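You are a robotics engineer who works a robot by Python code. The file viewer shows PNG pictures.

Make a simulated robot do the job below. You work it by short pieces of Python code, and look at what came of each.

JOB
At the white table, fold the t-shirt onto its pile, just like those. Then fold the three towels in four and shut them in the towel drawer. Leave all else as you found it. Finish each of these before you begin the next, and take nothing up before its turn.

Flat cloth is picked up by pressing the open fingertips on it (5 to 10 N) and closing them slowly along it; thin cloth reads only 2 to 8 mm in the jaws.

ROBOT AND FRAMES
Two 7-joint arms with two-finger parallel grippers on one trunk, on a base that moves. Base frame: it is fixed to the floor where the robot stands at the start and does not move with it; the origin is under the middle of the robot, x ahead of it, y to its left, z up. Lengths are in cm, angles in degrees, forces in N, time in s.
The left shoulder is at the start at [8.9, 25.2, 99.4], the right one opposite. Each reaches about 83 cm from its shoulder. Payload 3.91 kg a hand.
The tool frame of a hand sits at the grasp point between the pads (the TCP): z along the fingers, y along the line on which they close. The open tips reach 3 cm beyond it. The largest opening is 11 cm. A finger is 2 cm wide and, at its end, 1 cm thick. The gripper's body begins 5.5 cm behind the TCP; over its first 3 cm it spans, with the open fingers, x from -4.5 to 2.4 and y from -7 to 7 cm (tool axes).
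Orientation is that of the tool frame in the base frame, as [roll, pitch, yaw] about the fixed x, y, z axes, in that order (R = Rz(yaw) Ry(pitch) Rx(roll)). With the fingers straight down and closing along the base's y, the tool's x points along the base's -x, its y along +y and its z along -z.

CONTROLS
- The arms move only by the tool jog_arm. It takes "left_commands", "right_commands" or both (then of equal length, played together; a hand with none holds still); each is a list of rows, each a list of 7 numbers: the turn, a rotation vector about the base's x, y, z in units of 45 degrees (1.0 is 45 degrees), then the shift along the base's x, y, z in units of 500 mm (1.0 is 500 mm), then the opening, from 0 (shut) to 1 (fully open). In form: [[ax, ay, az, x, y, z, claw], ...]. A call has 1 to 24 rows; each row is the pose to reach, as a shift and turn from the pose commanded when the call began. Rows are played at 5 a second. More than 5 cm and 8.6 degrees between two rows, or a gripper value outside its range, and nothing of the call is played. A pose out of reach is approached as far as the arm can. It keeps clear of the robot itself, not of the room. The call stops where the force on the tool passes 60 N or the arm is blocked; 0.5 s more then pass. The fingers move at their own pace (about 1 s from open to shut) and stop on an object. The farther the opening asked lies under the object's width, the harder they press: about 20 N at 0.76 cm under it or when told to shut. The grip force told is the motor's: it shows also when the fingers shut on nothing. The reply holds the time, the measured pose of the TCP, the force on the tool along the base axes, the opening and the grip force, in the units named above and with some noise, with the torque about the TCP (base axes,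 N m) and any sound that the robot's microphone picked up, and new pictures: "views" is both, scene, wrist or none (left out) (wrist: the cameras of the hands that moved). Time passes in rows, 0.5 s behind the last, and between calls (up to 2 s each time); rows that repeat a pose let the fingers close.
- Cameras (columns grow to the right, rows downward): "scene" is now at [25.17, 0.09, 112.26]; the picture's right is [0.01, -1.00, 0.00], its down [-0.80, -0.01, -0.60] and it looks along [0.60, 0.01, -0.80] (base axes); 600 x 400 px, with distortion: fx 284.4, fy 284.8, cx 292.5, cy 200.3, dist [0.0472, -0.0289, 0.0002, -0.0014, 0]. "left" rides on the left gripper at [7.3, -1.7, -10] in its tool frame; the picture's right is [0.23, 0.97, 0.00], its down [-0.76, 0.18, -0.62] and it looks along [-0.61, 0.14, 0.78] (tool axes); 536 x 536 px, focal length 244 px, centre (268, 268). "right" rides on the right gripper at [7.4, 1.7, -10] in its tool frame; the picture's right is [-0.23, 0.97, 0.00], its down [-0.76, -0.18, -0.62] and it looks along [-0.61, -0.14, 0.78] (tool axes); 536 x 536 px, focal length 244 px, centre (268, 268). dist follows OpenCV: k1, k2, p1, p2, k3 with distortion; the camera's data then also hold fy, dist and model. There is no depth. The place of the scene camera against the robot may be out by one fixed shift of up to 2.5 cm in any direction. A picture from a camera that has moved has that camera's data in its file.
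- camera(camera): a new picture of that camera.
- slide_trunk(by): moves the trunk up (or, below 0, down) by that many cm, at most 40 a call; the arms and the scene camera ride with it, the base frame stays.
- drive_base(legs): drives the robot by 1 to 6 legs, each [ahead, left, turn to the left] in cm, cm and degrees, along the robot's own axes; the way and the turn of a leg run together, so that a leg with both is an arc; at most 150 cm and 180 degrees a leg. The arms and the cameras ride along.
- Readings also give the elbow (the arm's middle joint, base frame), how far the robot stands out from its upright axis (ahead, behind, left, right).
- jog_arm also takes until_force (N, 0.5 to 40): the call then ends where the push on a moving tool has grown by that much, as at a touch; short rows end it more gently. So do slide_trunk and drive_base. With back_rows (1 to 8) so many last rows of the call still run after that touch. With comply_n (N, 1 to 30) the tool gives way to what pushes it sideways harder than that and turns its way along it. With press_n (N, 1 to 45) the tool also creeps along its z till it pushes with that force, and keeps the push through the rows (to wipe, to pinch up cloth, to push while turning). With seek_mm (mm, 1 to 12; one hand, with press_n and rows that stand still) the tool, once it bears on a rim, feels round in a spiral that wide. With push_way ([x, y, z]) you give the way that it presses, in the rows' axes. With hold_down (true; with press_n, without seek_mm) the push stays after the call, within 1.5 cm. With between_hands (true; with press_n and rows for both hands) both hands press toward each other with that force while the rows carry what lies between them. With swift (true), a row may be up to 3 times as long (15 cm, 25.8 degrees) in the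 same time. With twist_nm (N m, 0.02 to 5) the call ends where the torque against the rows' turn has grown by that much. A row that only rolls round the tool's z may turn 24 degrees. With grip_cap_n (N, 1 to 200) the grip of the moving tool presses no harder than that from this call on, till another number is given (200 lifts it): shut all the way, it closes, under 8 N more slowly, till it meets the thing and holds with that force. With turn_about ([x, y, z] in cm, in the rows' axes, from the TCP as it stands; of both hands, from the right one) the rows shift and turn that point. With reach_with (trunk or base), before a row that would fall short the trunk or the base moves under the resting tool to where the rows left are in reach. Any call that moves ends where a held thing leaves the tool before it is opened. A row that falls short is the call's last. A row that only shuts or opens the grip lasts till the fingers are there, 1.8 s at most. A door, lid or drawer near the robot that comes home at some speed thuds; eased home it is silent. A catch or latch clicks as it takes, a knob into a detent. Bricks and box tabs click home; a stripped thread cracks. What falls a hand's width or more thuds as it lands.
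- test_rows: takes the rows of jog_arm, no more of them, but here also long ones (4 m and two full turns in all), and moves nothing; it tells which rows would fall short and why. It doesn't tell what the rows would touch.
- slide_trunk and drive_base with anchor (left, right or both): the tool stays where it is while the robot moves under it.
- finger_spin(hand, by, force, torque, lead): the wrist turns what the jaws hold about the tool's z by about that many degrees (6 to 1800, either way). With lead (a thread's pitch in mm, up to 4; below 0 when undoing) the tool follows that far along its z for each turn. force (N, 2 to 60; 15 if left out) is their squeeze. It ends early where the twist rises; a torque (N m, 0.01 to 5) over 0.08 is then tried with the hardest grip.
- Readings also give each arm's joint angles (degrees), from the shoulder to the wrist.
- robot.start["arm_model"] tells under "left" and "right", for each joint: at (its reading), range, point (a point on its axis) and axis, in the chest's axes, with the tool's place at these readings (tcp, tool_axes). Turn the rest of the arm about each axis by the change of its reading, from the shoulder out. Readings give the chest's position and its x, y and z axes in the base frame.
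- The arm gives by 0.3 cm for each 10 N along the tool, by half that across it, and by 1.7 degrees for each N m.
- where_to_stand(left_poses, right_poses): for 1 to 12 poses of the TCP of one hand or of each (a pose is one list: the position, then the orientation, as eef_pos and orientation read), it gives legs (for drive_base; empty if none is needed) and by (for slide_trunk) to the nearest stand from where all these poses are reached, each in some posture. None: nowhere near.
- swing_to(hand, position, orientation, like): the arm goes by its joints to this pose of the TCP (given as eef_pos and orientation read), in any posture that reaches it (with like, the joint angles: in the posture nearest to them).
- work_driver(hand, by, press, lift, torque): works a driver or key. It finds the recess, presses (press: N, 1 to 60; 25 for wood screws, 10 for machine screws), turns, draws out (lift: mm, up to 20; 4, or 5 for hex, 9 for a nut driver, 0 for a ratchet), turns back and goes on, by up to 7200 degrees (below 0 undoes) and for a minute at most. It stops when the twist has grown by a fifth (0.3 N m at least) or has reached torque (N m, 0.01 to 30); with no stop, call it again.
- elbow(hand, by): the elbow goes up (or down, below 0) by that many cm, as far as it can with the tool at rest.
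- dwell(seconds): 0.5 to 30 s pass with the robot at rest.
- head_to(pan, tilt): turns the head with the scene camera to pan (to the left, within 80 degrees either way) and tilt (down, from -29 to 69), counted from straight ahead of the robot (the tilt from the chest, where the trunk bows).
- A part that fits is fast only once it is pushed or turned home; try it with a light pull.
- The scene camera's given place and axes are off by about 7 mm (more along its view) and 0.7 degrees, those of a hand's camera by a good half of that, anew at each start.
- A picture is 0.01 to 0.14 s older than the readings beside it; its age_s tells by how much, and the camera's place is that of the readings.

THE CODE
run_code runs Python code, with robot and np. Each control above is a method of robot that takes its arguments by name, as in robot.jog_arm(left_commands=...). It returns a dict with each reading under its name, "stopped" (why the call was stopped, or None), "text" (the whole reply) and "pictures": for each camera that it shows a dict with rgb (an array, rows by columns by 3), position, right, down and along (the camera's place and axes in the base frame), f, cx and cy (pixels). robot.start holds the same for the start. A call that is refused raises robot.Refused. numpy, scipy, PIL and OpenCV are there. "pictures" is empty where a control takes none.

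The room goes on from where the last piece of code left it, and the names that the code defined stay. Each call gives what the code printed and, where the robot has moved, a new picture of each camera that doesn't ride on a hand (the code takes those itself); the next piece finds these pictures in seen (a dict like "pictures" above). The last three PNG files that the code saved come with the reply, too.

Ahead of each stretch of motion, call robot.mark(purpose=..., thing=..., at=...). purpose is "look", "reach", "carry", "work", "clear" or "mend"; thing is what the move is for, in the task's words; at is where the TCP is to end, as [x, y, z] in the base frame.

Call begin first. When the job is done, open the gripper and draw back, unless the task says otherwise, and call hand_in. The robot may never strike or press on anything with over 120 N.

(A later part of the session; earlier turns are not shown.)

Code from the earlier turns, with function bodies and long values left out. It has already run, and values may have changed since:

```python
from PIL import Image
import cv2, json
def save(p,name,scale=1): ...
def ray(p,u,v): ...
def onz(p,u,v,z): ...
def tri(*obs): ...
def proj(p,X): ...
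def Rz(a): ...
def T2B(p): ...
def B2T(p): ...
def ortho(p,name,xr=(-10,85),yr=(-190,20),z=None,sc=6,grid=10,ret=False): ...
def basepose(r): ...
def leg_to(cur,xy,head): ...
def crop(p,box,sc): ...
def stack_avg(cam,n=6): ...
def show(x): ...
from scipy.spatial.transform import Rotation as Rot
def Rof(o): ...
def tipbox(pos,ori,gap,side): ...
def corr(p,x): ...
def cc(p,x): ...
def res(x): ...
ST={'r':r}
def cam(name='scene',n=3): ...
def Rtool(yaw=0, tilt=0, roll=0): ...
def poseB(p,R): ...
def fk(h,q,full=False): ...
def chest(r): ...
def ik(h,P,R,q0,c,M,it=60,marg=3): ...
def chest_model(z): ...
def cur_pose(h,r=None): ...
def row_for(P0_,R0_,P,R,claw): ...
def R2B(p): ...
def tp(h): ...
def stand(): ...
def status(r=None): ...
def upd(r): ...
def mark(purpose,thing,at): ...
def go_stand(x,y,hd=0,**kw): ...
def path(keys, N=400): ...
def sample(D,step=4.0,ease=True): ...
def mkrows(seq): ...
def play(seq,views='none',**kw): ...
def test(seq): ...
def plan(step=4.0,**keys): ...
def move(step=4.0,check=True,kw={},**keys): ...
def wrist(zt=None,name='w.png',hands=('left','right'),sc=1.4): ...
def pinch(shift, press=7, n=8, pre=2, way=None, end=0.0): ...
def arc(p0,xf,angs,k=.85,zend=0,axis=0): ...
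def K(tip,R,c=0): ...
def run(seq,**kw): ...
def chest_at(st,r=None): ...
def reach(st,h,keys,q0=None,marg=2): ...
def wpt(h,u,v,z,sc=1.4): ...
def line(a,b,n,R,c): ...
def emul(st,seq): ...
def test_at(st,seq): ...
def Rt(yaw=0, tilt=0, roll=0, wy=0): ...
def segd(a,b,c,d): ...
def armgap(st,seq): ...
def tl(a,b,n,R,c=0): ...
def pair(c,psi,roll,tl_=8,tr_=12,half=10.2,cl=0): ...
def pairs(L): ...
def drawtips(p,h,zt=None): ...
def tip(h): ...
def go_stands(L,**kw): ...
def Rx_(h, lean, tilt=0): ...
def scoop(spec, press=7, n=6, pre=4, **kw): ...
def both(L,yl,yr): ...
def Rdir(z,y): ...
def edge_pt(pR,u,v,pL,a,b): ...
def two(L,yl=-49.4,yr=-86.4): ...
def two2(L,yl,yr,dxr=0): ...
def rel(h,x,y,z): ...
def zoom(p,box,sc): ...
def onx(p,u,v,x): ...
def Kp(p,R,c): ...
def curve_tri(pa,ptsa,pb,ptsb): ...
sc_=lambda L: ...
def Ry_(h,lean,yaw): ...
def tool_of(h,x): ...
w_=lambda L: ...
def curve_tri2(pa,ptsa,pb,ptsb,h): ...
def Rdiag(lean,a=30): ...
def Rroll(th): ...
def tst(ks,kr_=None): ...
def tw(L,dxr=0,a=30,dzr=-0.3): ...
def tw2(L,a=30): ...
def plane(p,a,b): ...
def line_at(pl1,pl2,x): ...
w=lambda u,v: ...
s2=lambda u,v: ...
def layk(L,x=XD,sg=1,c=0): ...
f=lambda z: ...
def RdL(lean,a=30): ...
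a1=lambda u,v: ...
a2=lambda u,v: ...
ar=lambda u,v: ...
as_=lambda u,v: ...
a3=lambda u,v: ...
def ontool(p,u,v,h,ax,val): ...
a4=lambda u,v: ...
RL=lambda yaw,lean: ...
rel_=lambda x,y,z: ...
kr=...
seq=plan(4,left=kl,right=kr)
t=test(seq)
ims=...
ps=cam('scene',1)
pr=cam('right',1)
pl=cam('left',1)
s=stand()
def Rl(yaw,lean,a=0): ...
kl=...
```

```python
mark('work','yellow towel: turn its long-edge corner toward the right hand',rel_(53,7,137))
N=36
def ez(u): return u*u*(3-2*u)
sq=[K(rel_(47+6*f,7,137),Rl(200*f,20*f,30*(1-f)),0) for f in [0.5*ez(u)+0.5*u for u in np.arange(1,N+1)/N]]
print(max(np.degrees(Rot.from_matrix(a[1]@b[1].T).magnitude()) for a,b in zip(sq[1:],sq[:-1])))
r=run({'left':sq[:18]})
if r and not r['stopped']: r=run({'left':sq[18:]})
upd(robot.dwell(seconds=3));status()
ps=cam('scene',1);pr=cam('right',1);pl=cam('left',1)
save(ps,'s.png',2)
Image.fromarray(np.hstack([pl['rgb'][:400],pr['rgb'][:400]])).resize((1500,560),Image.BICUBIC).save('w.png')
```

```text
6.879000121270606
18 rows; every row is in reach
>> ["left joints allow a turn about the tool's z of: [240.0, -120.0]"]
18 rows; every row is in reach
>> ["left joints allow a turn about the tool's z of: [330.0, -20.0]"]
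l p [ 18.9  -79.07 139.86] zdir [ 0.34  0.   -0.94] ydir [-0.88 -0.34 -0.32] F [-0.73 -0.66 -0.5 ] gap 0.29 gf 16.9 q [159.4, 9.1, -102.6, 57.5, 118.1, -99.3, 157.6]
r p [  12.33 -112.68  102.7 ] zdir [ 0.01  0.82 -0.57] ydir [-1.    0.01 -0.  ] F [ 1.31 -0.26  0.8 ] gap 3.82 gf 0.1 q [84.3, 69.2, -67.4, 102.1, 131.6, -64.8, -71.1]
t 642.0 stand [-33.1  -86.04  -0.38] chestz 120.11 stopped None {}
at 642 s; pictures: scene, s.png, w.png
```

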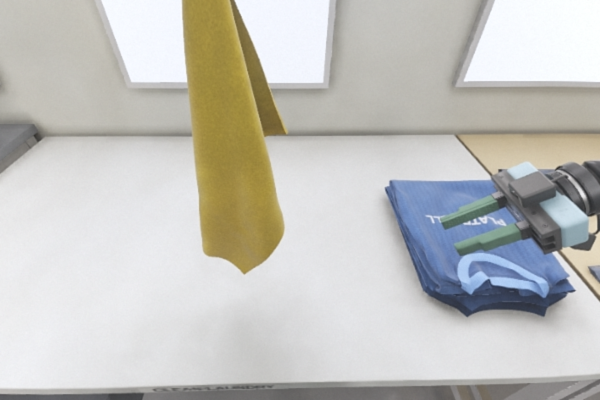

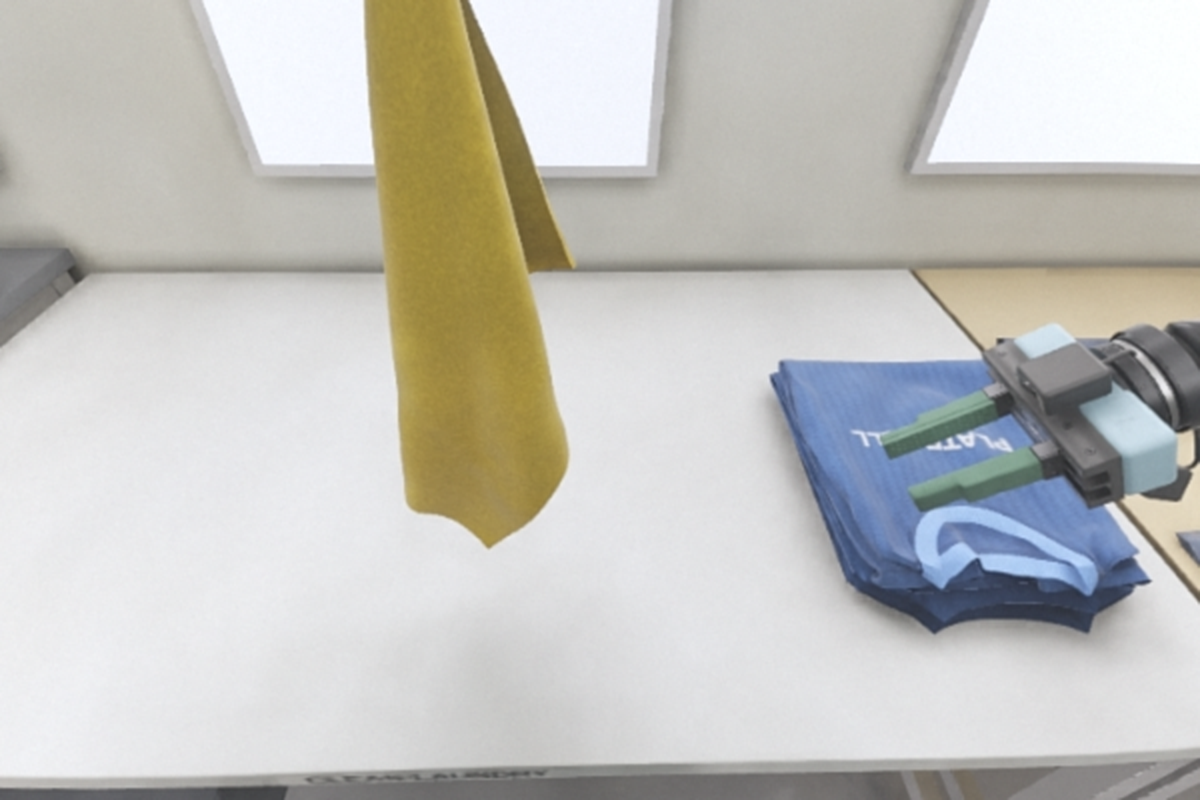

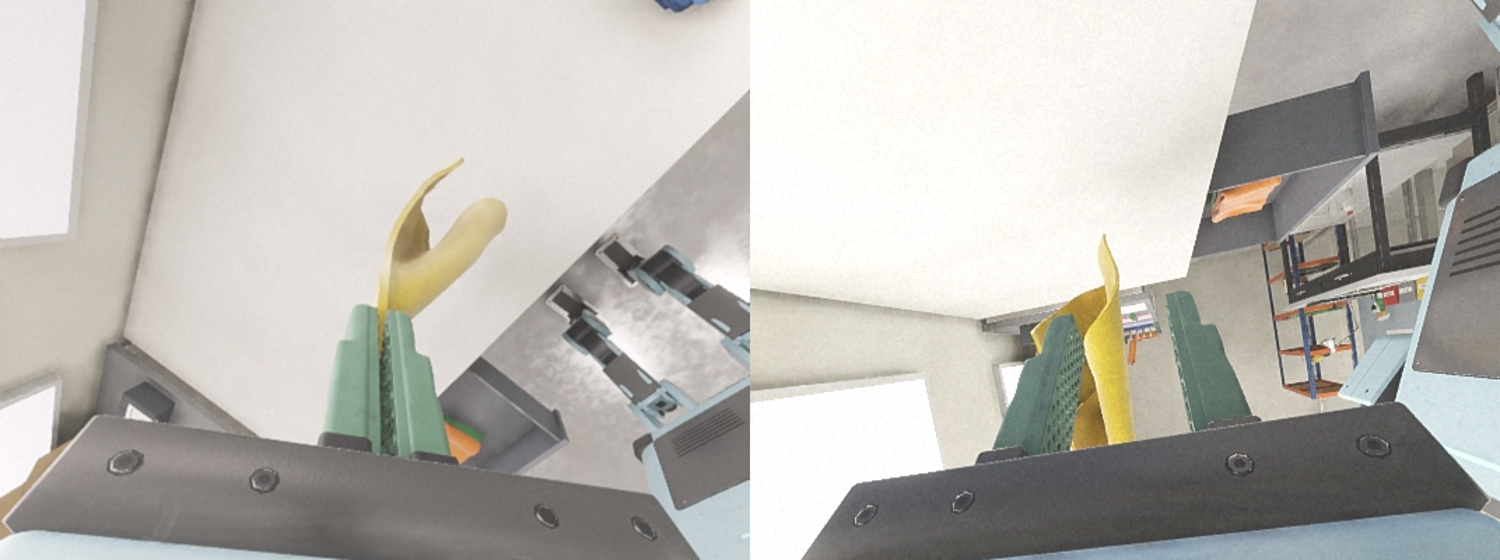

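```python
pr0=cam('right',2);ps0=cam('scene',2)
X,e=tri((ps0,244.5,273.5),(pr0,(1105-750)/1.4,233/1.4));print('lowest',B2T(X),e)
mark('reach','yellow towel: long-edge corner',[24,-84,99])
r=move(right=[K([24,-97,98],Rroll(85),0.5)])
status()
pr=cam('right',2);ps=cam('scene',2)
Image.fromarray(pr['rgb'][:380,80:460]).resize((1140,1140),Image.BICUBIC).save('w.png')
Image.fromarray(zoom(pr0,(170,140,330,330),5)).save('w0.png')
```

```text
lowest [ 16.31 -78.38  85.66] [0.569876446029996, 0.5698764460299979]
6 rows; every row is in reach
>> ["right joints allow a turn about the tool's z of: [270.0, -90.0]"]
l p [ 18.91 -79.08 139.85] zdir [ 0.34  0.   -0.94] ydir [-0.88 -0.34 -0.32] F [ 0.09 -1.03 -0.5 ] gap 0.29 gf 17.0 q [159.2, 9.2, -102.6, 57.6, 118.0, -99.1, 157.7]
r p [ 23.98 -99.97  98.25] zdir [-0.    1.   -0.09] ydir [-1. -0.  0.] F [ 2.02 -0.14  2.3 ] gap 5.33 gf 0.0 q [70.9, 33.5, -51.7, 65.6, 141.0, -68.7, -90.0]
t 643.9 stand [-33.1  -86.04  -0.38] chestz 120.18 stopped None {}
at 644 s; pictures: scene, w.png, w0.png
```

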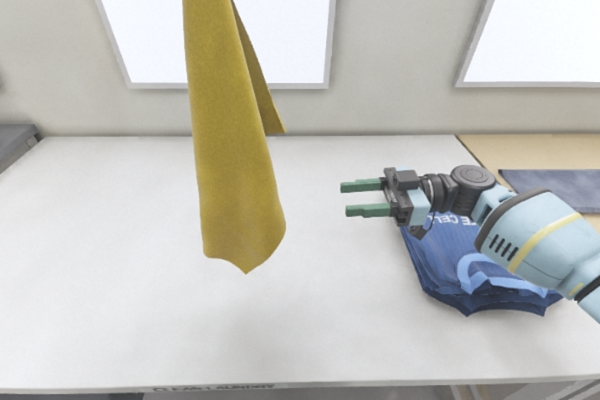

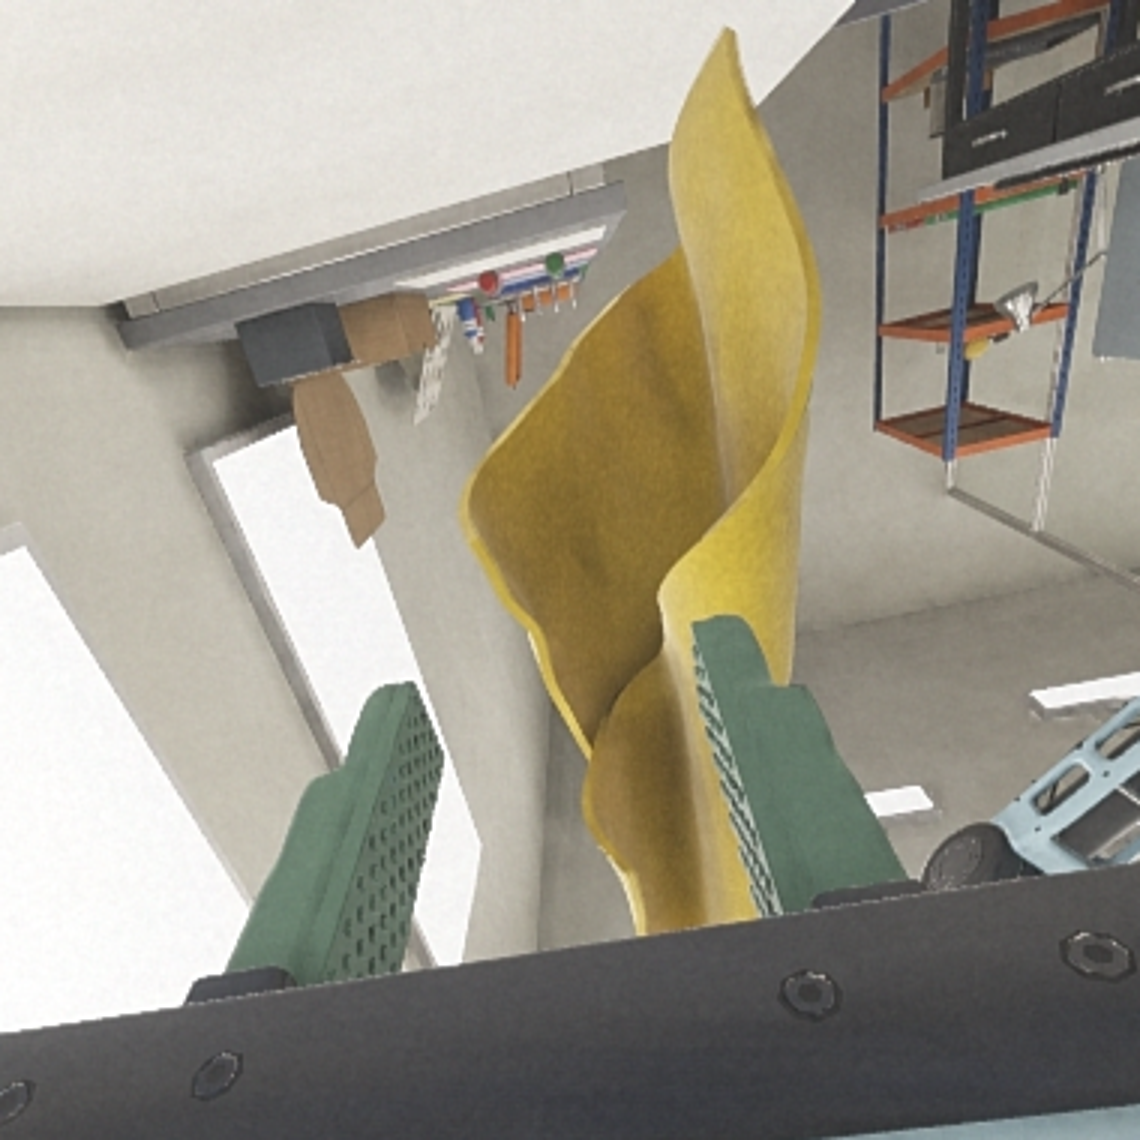

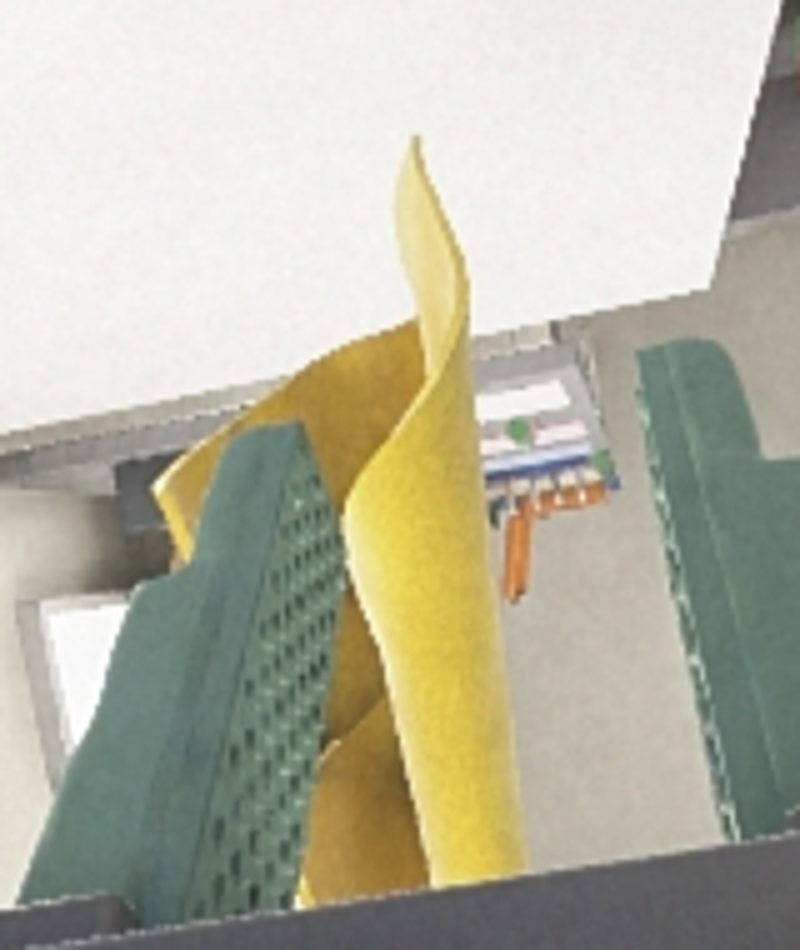

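```python
b0=lambda u,v:(170+u/5-.5,140+v/5-.5);b1=lambda u,v:(80+u/3-.5,v/3-.5)
X,e=tri((pr0,*b0(154,490)),(pr,*b1(463,505)));CY=B2T(X);print('corner',CY,e,np.linalg.norm(CY-tip('left')))
X,e=tri((pr0,*b0(415,136)),(pr,*b1(727,28)));print('lowest',B2T(X),e,np.linalg.norm(B2T(X)-tip('left')))
print('bottom edge')
curve_tri2(pr,[b1(490,452),b1(540,395),b1(580,340),b1(630,285),b1(675,255)],pr0,[b0(154,490),b0(180,455),b0(235,422),b0(290,378),b0(345,345),b0(415,320)],'right')
print(tip('left'),tip('right'))
```

```text
corner [ 27.47 -81.9   96.59] [0.33530978532576905, 0.33530978532578043] 41.23089735234739
lowest [ 15.82 -79.93  85.79] [0.09764434722987757, 0.09764434722987593] 51.41465040701942
bottom edge
[ 25.91 -80.19  95.07] 0.0 [ 1.48 -1.97 19.98]
[ 23.66 -78.88  93.76] 0.01 [ 2.68  0.28 21.41]
[ 21.76 -76.8   92.41] 0.0 [ 3.84  2.17 23.59]
[ 19.28 -73.29  91.07] 0.01 [ 4.87  4.64 27.21]
[ 17.74 -74.87  90.93] 0.44 [ 5.15  6.18 25.65]
[ 19.94 -79.08 137.03] [ 23.98 -96.98  97.99]
at 644 s; pictures: none, as the robot has not moved
```

```python
RR=Rz(np.radians(28))@Rroll(66);print(np.round(RR,2))
G=np.array([25.7,-79.85,96.4])
kr=[K(G-7*RR[:,2],RR,0.42),K(G,RR,0.42)]
print(reach(stand(),'right',kr));test({'right':kr})
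r=move(right=kr[:1]);status()
pr1=pr;pr=cam('right',1)
im=pr['rgb'].copy();u,v=proj(pr,T2B(CY)).ravel();cv2.circle(im,(int(u),int(v)),2,(255,0,0),1)
Image.fromarray(im[60:360,120:420]).resize((1200,1200),Image.BICUBIC).save('w.png')
```

```text
[[ 0.19 -0.88 -0.43]
 [-0.36 -0.47  0.81]
 [-0.91  0.   -0.41]]
[(array([ 100.,   -4.,  -67.,    6.,  128.,  -99., -105.]), 3.3), (array([  97.,   -9.,  -68.,    6.,  128.,  -95., -105.]), 2.2)]
2 rows; right hand would fall short: row 1, 2 (row 1: the arm is stretched; short by 4.4 cm and 10.0 degrees; the last pose is in reach with the trunk moved by -5.0 cm; with reach_with the robot looks for a place from which the rows are in reach)
6 rows; right hand would fall short: row 4, 5, 6 (row 4: the arm is stretched; short by 0.6 cm and 1.0 degrees; the last pose is in reach with the trunk moved by -15.0 cm; with reach_with the robot looks for a place from which the rows are in reach)
NOT RUN
l p [ 18.91 -79.08 139.85] zdir [ 0.34  0.   -0.94] ydir [-0.88 -0.34 -0.32] F [ 0.09 -1.03 -0.5 ] gap 0.29 gf 17.0 q [159.2, 9.2, -102.6, 57.6, 118.0, -99.1, 157.7]
r p [ 23.98 -99.97  98.25] zdir [-0.    1.   -0.09] ydir [-1. -0.  0.] F [ 2.02 -0.14  2.3 ] gap 5.33 gf 0.0 q [70.9, 33.5, -51.7, 65.6, 141.0, -68.7, -90.0]
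t 643.9 stand [-33.1  -86.04  -0.38] chestz 120.18 stopped None {}
at 644 s; pictures: scene, w.png
```

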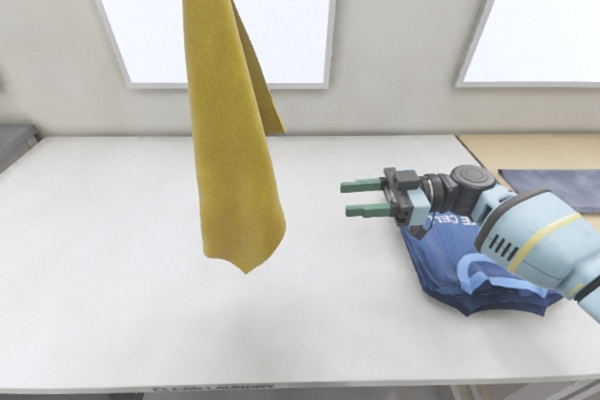

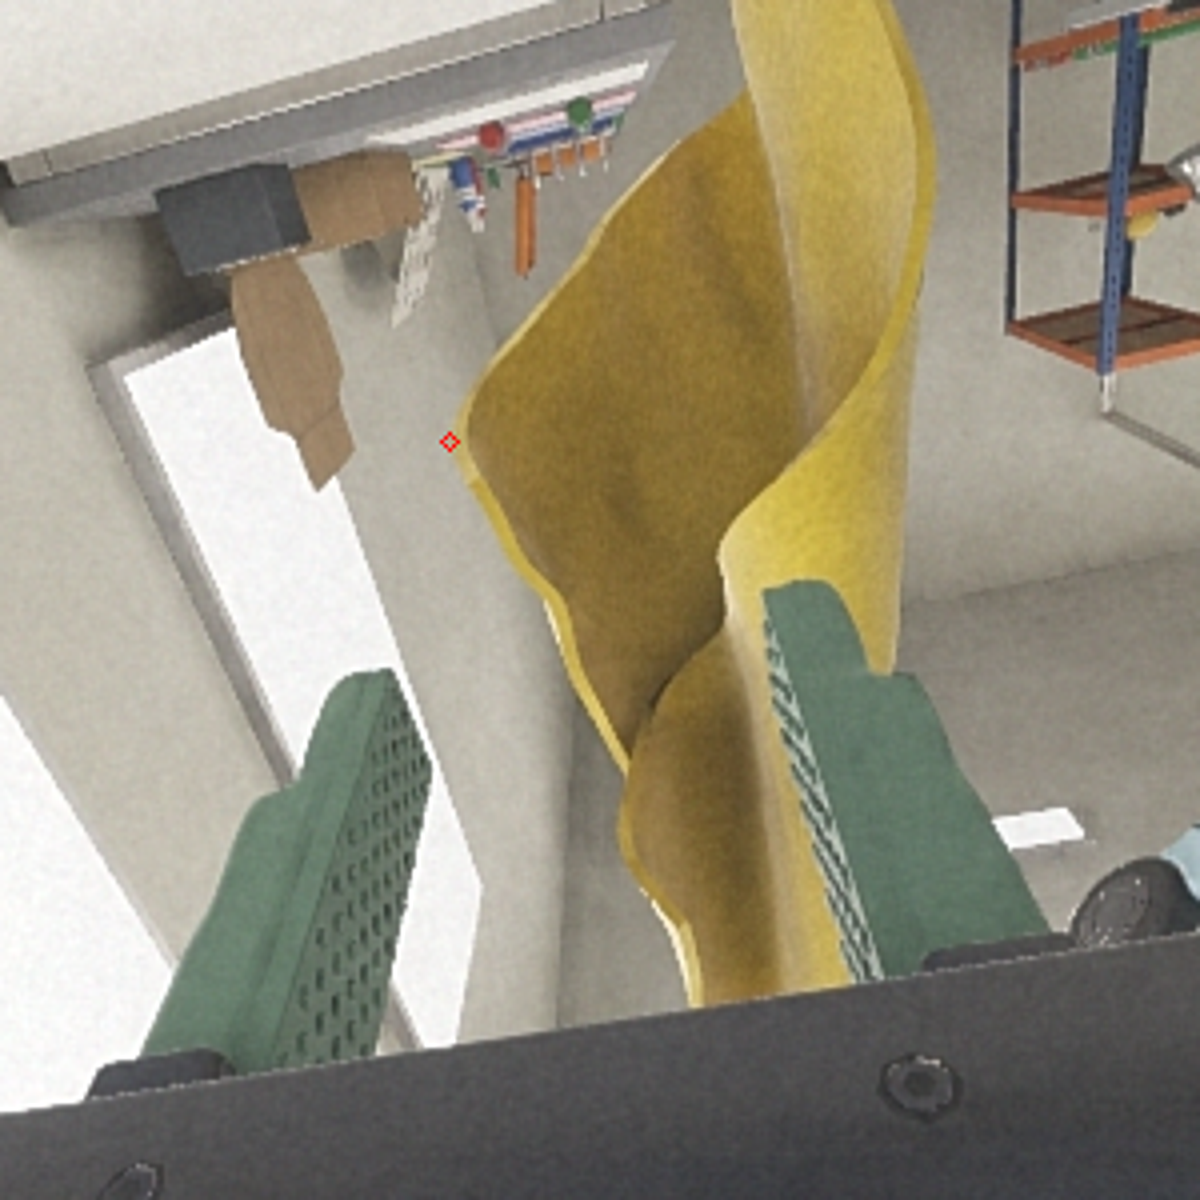

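```python
G=np.array([26.2,-79.9,96.7])
for yw in (0,6,10,14):
    RR=Rz(np.radians(yw))@Rroll(72)
    kr=[K(G-7*RR[:,2],RR,0.42),K(G,RR,0.42)];print(yw,reach(stand(),'right',kr))
RR=Rz(np.radians(7))@Rroll(72)
r=move(right=[K(G-7.5*RR[:,2]+[0.3,0,0],RR,0.42)]);status()
pr=cam('right',1)
im=pr['rgb'].copy();u,v=proj(pr,T2B(CY)).ravel();cv2.circle(im,(int(u),int(v)),2,(255,0,0),1)
Image.fromarray(im[60:360,120:420]).resize((1200,1200),Image.BICUBIC).save('w.png')
```

```text
0 [(array([ 82.,  25., -63.,  66., 129., -58., -76.]), 0.0), (array([ 82.,  16., -65.,  61., 126., -54., -76.]), 0.0)]
6 [(array([ 85.,  19., -62.,  54., 130., -69., -82.]), 0.0), (array([ 84.,  12., -64.,  51., 129., -64., -83.]), 0.0)]
10 [(array([ 88.,  14., -62.,  44., 131., -76., -87.]), 0.0), (array([ 86.,   8., -64.,  42., 130., -70., -87.]), 0.0)]
14 [(array([ 91.,   8., -62.,  29., 132., -85., -94.]), 0.0), (array([ 89.,   3., -63.,  31., 130., -78., -93.]), 0.0)]
4 rows; every row is in reach
>> ["right joints allow a turn about the tool's z of: [260.0, -90.0]"]
l p [ 18.9  -79.11 139.88] zdir [ 0.34  0.   -0.94] ydir [-0.88 -0.34 -0.32] F [-0.29 -0.64  0.2 ] gap 0.29 gf 16.8 q [159.3, 9.1, -102.6, 57.5, 118.0, -99.2, 157.7]
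r p [ 27.76 -89.82 100.02] zdir [-0.11  0.94 -0.31] ydir [-0.99 -0.12 -0.  ] F [ 1.8  -0.15  1.7 ] gap 4.72 gf 0.2 q [86.3, 17.8, -62.0, 50.2, 130.7, -71.5, -83.9]
t 645.6 stand [-33.1  -86.04  -0.38] chestz 120.13 stopped None {}
at 646 s; pictures: scene, w.png
```

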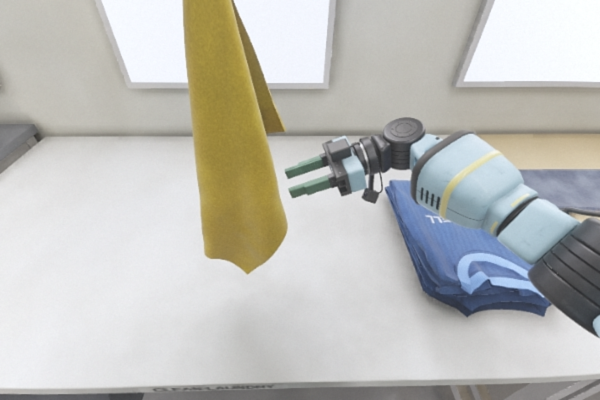

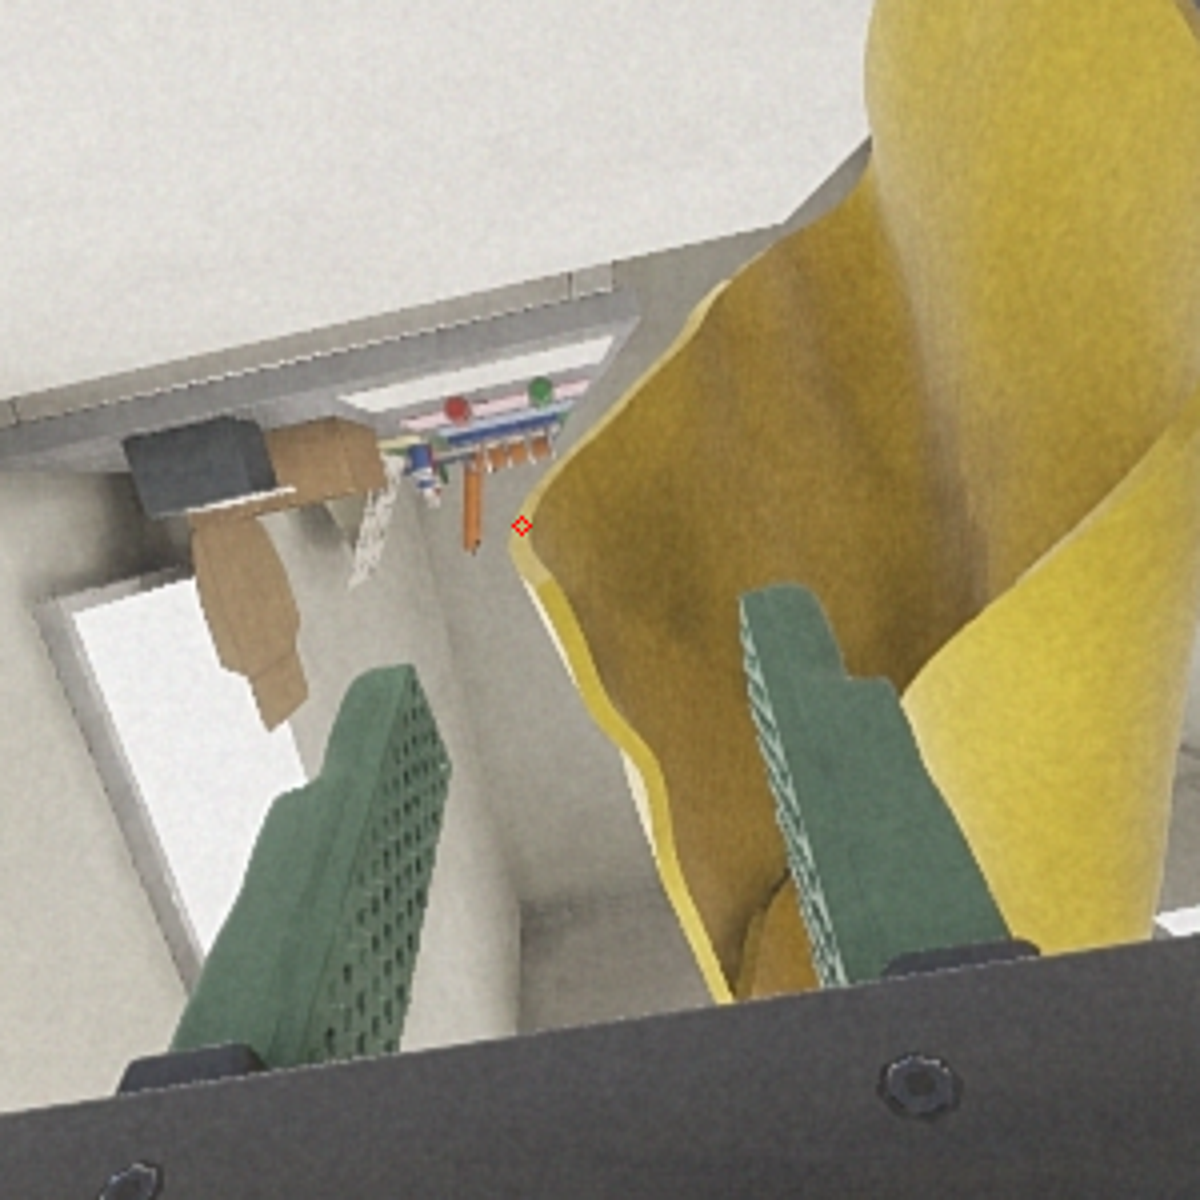

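```python
c1=lambda u,v:(120+u/4-.5,60+v/4-.5)
X,e=tri((pr1,*c1(472,480)),(pr,*c1(538,582)));CY=B2T(X);print('corner',CY,e,tool_of('right',CY))
X,e=tri((pr1,*c1(555,605)),(pr,*c1(640,758)));print('kink',B2T(X),e,tool_of('right',B2T(X)))
X,e=tri((pr1,*c1(600,232)),(pr,*c1(705,300)));print('bot',B2T(X),e,tool_of('right',B2T(X)))
for i in range(3):
    q=cam('right',1);ims=ims+[q['rgb'][160:260,220:320]] if i else [q['rgb'][160:260,220:320]]
Image.fromarray(np.hstack(ims)).resize((1500,500),Image.BICUBIC).save('w.png')
```

```text
corner [ 27.42 -80.81  97.85] [0.08285832815207202, 0.08285832815207166] [-0.75 -0.74  9.21]
kink [ 26.08 -80.02 102.41] [0.11465507682701095, 0.1146550768269811] [-5.37  0.48  8.69]
bot [ 22.25 -76.83  92.78] [0.007194739495972578, 0.00719473949596294] [ 2.63  3.92 15.14]
at 646 s; pictures: w.png
```

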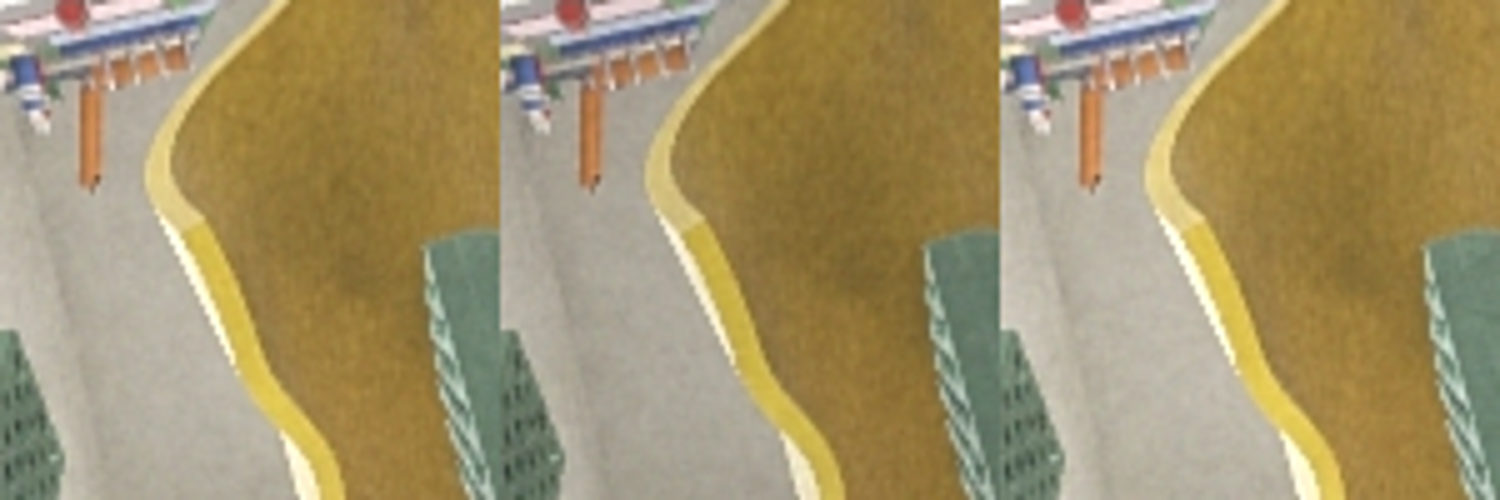

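```python
t0=tip('right');G=t0+RR@np.array([-1.7,-0.3,8.5]);print(G)
mark('reach','yellow towel: long-edge corner',G)
r=move(3.0,right=[K(t0+RR@np.array([-1.5,-0.3,4.5]),RR,0.36),K(G,RR,0.26)]);status()
pr2=pr;pr=cam('right',1)
im=pr['rgb'].copy();u,v=proj(pr,T2B(CY)).ravel();cv2.circle(im,(int(u),int(v)),2,(255,0,0),1)
Image.fromarray(im[60:360,120:420]).resize((1200,1200),Image.BICUBIC).save('w.png')
```

```text
[ 26.67 -78.41  98.07]
4 rows; every row is in reach
>> ["right joints allow a turn about the tool's z of: [260.0, -90.0]"]
l p [ 18.9  -79.11 139.86] zdir [ 0.34 -0.   -0.94] ydir [-0.88 -0.34 -0.32] F [-0.52 -0.42 -0.1 ] gap 0.29 gf 16.5 q [159.3, 9.1, -102.6, 57.5, 118.0, -99.2, 157.7]
r p [ 27.   -81.25  98.94] zdir [-0.12  0.94 -0.31] ydir [-0.99 -0.12  0.  ] F [ 1.71 -0.11  1.6 ] gap 2.81 gf 0.1 q [85.7, 8.0, -61.9, 46.5, 126.5, -66.0, -82.4]
t 647.4 stand [-33.1  -86.04  -0.38] chestz 120.13 stopped None {}
at 648 s; pictures: scene, w.png
```

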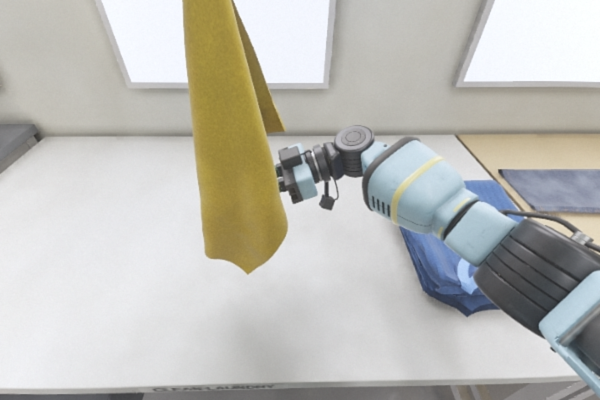

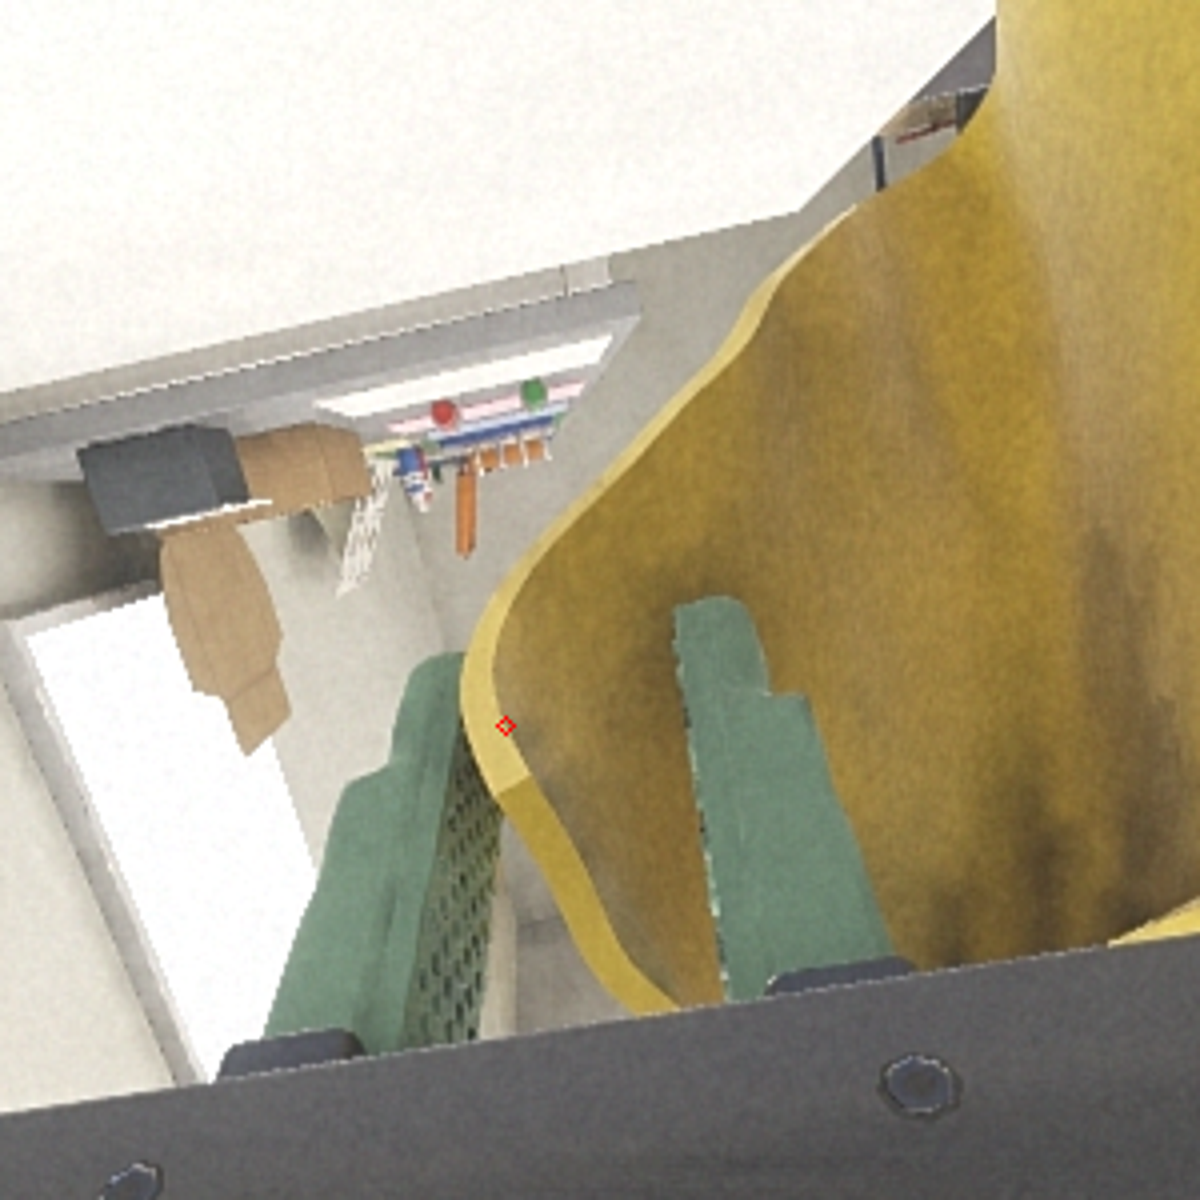

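```python
X,e=tri((pr2,*c1(538,582)),(pr,*c1(513,788)));cT=tool_of('right',B2T(X));print(cT,e)
t0=tip('right');dz=float(np.clip(cT[2]-0.6,-0.8,0.5));dx=float(np.clip(cT[0]-1.1,-.5,.5));print(dx,dz)
G=t0+RR@np.array([dx,-0.2,dz])
r=run({'right':[K(G,RR,0.14),K(G,RR,0.07),K(G,RR,0)]});status()
pr=cam('right',1)
Image.fromarray(pr['rgb'][60:360,120:420]).resize((1000,1000),Image.BICUBIC).save('w.png')
```

```text
[ 2.45  0.16 -2.91] [0.11703678994765998, 0.11703678994763712]
0.5 -0.8
3 rows; every row is in reach
>> ["right joints allow a turn about the tool's z of: [260.0, -90.0]"]
l p [ 18.91 -79.09 139.85] zdir [ 0.34  0.   -0.94] ydir [-0.88 -0.34 -0.32] F [-0.38 -0.6  -0.2 ] gap 0.29 gf 16.7 q [159.3, 9.1, -102.6, 57.5, 118.0, -99.2, 157.7]
r p [ 27.3  -82.16  98.7 ] zdir [-0.12  0.94 -0.31] ydir [-0.99 -0.12 -0.  ] F [ 1.75 -0.02  1.7 ] gap 0.4 gf 7.3 q [85.5, 8.3, -61.2, 45.2, 126.7, -67.3, -83.7]
t 653.4 stand [-33.1  -86.04  -0.38] chestz 120.13 stopped None {}
at 653 s; pictures: scene, w.png
```

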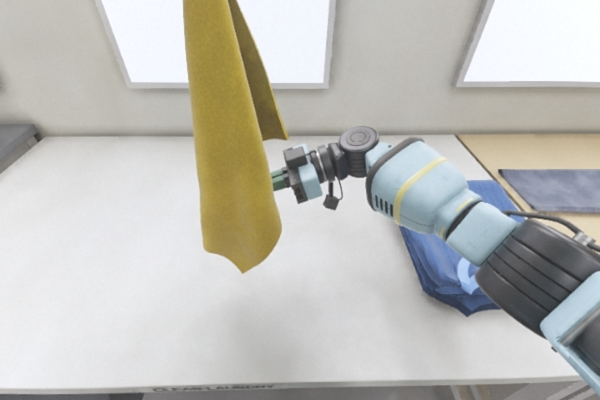

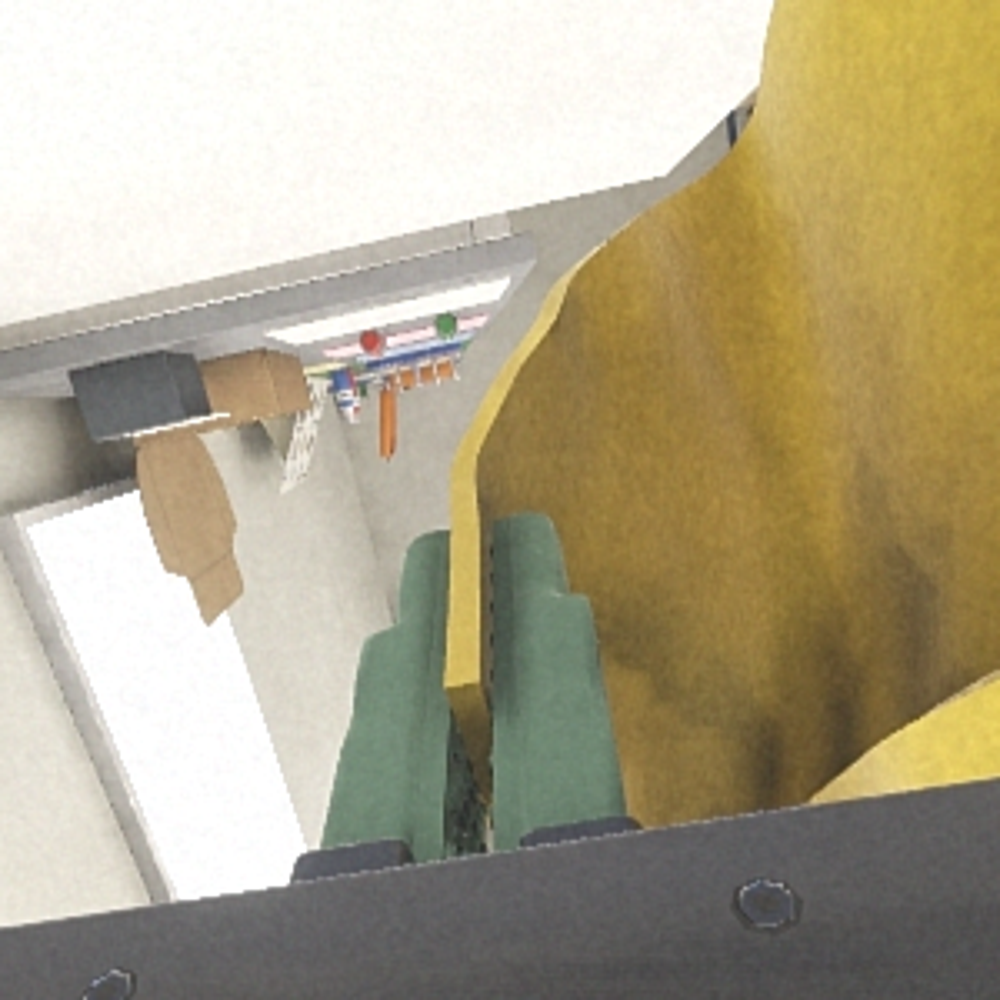

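```python
print([np.round(ontool(pr,120+463/3.333-.5,60+686/3.333-.5,'right',1,y),2) for y in(-.2,0,.2)])
L0=tip('left');R0_=tip('right');print(L0,R0_)
YL,YR=-67.6,-105.2
N=46;sl=[];sr=[]
for u in np.arange(1,N+1)/N:
    fy=np.clip(u/0.8,0,1);fy=0.4*ez(fy)+0.6*fy          # untwist
    fs=ez(np.clip((u-0.15)/0.85,0,1))                    # spread
    th=90*fs
    lz=np.interp(th,[0,30,45,60,75,90],[137,136.5,134.5,130,123.5,116])
    Lp=np.array([L0[0]+(12-L0[0])*ez(u),L0[1]+(YL-L0[1])*fs,lz])
    dx=(R0_[0]-L0[0])*(1-ez(u));Ln=np.interp(u,[0,0.15,0.8,1],[39.8,38.0,36.5,36.8]);Ln=np.sqrt(Ln**2-dx**2)
    Rp=Lp+np.array([dx,-Ln*np.sin(np.radians(th)),-Ln*np.cos(np.radians(th))])
    sl.append(K(Lp,Rl(200*(1-fy),20*(1-ez(u)),30*np.clip((u-0.4)/0.6,0,1)),0))
    sr.append(K(Rp,Rz(np.radians(7*(1-ez(u))))@Rroll(72*(1-fs)),0))
for q in (sl,sr): print(max(np.degrees(Rot.from_matrix(a[1]@b[1].T).magnitude()) for a,b in zip(q[1:],q[:-1])),max(np.linalg.norm(a[0]-b[0]) for a,b in zip(q[1:],q[:-1])))
print(reach(stand(),'left',sl[::5]+sl[-1:]));print(reach(stand(),'right',sr[::5]+sr[-1:]))
print(armgap(stand(),{'left':sl[::5],'right':sr[::5]}))
test({'left':sl[:23],'right':sr[:23]})
```

```text
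[array([-0.58, -0.2 ,  0.43]), array([ 0.09,  0.  , -0.48]), array([ 0.77,  0.2 , -1.38])]
[ 19.94 -79.09 137.03] [ 26.95 -79.33  97.78]
6.616887734052899 1.4955069836858719
2.7705106498992214 1.772733282937507
[(array([ 159.,    9., -102.,   58.,  118.,  -99.,  155.]), 0.0), (array([ 158.,    9., -100.,   57.,  116., -101.,  133.]), 0.0), (array([ 157.,   10.,  -96.,   57.,  115., -104.,  106.]), 0.0), (array([ 155.,   12.,  -93.,   59.,  114., -108.,   76.]), 0.0), (array([ 153.,   16.,  -88.,   62.,  115., -110.,   45.]), 0.0), (array([ 148.,   24.,  -82.,   70.,  116., -110.,   18.]), 0.0), (array([ 140.,   33.,  -77.,   83.,  117., -106.,   -6.]), 0.0), (array([130.,  43., -74.,  95., 117., -99., -26.]), 0.0), (array([122.,  50., -73., 103., 117., -92., -30.]), 0.0), (array([118.,  55., -72., 105., 118., -87., -33.]), 0.0), (array([118.,  55., -72., 105., 118., -87., -33.]), 0.0)]
[(array([ 86.,   8., -61.,  46., 127., -67., -83.]), 0.0), (array([ 86.,  11., -62.,  52., 126., -65., -79.]), 0.0), (array([ 85.,  16., -63.,  62., 124., -62., -74.]), 0.0), (array([ 88.,  26., -67.,  75., 120., -61., -64.]), 0.0), (array([ 95.,  37., -70.,  87., 116., -66., -53.]), 0.0), (array([105.,  45., -73.,  94., 113., -77., -44.]), 0.0), (array([115.,  46., -75.,  98., 111., -89., -37.]), 0.0), (array([122.,  44., -78., 100., 109., -98., -31.]), 0.0), (array([ 126.,   40.,  -80.,  101.,  108., -105.,  -26.]), 0.0), (array([ 128.,   39.,  -80.,  101.,  108., -107.,  -24.]), 0.0), (array([ 128.,   39.,  -80.,  101.,  108., -107.,  -24.]), 0.0)]
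[np.float64(39.9), np.float64(39.2), np.float64(39.4), np.float64(38.6), np.float64(38.6), np.float64(39.8), np.float64(37.9), np.float64(38.0), np.float64(37.6), np.float64(38.9)]
23 rows; every row is in reach
at 653 s; pictures: scene
```

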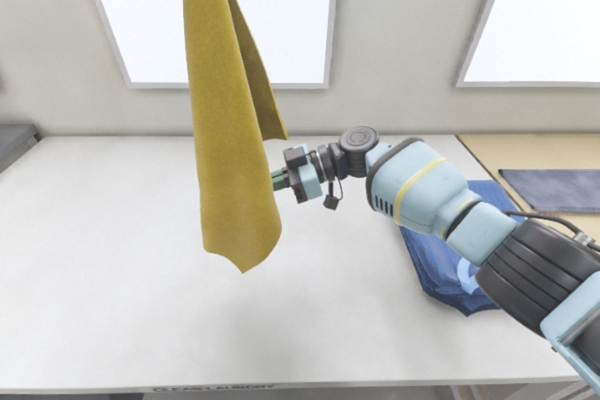

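```python
mark('work','yellow towel: spread it by its long edge',[12,YL,116])
r=run({'left':sl[:23],'right':sr[:23]})
if r and not r['stopped']:
    r=run({'left':sl[23:],'right':sr[23:]})
status()
ps=cam('scene',1);pr=cam('right',1);pl=cam('left',1)
save(ps,'s.png',2)
Image.fromarray(np.hstack([pl['rgb'][:400],pr['rgb'][:400]])).resize((1500,560),Image.BICUBIC).save('w.png')
```

```text
23 rows; every row is in reach
>> ["left joints allow a turn about the tool's z of: [200.0, -150.0]", "right joints allow a turn about the tool's z of: [250.0, -120.0]"]
23 rows; every row is in reach
>> ["left joints allow a turn about the tool's z of: [140.0, -230.0]", "right joints allow a turn about the tool's z of: [210.0, -150.0]"]
l p [ 11.97 -66.12 118.68] zdir [ 0.01 -0.5  -0.87] ydir [1. 0. 0.] F [-0.39 -0.37  0.6 ] gap 0.29 gf 16.4 q [118.3, 54.7, -72.8, 105.3, 118.3, -86.5, -33.3]
r p [  12.   -104.44  118.98] zdir [-0.  0. -1.] ydir [-1.  0.  0.] F [-0.09  0.04 -0.3 ] gap 0.4 gf 7.0 q [131.6, 38.9, -85.9, 100.9, 110.0, -103.6, -25.2]
t 664.1 stand [-33.1  -86.04  -0.38] chestz 120.16 stopped None {}
at 665 s; pictures: scene, s.png, w.png
```

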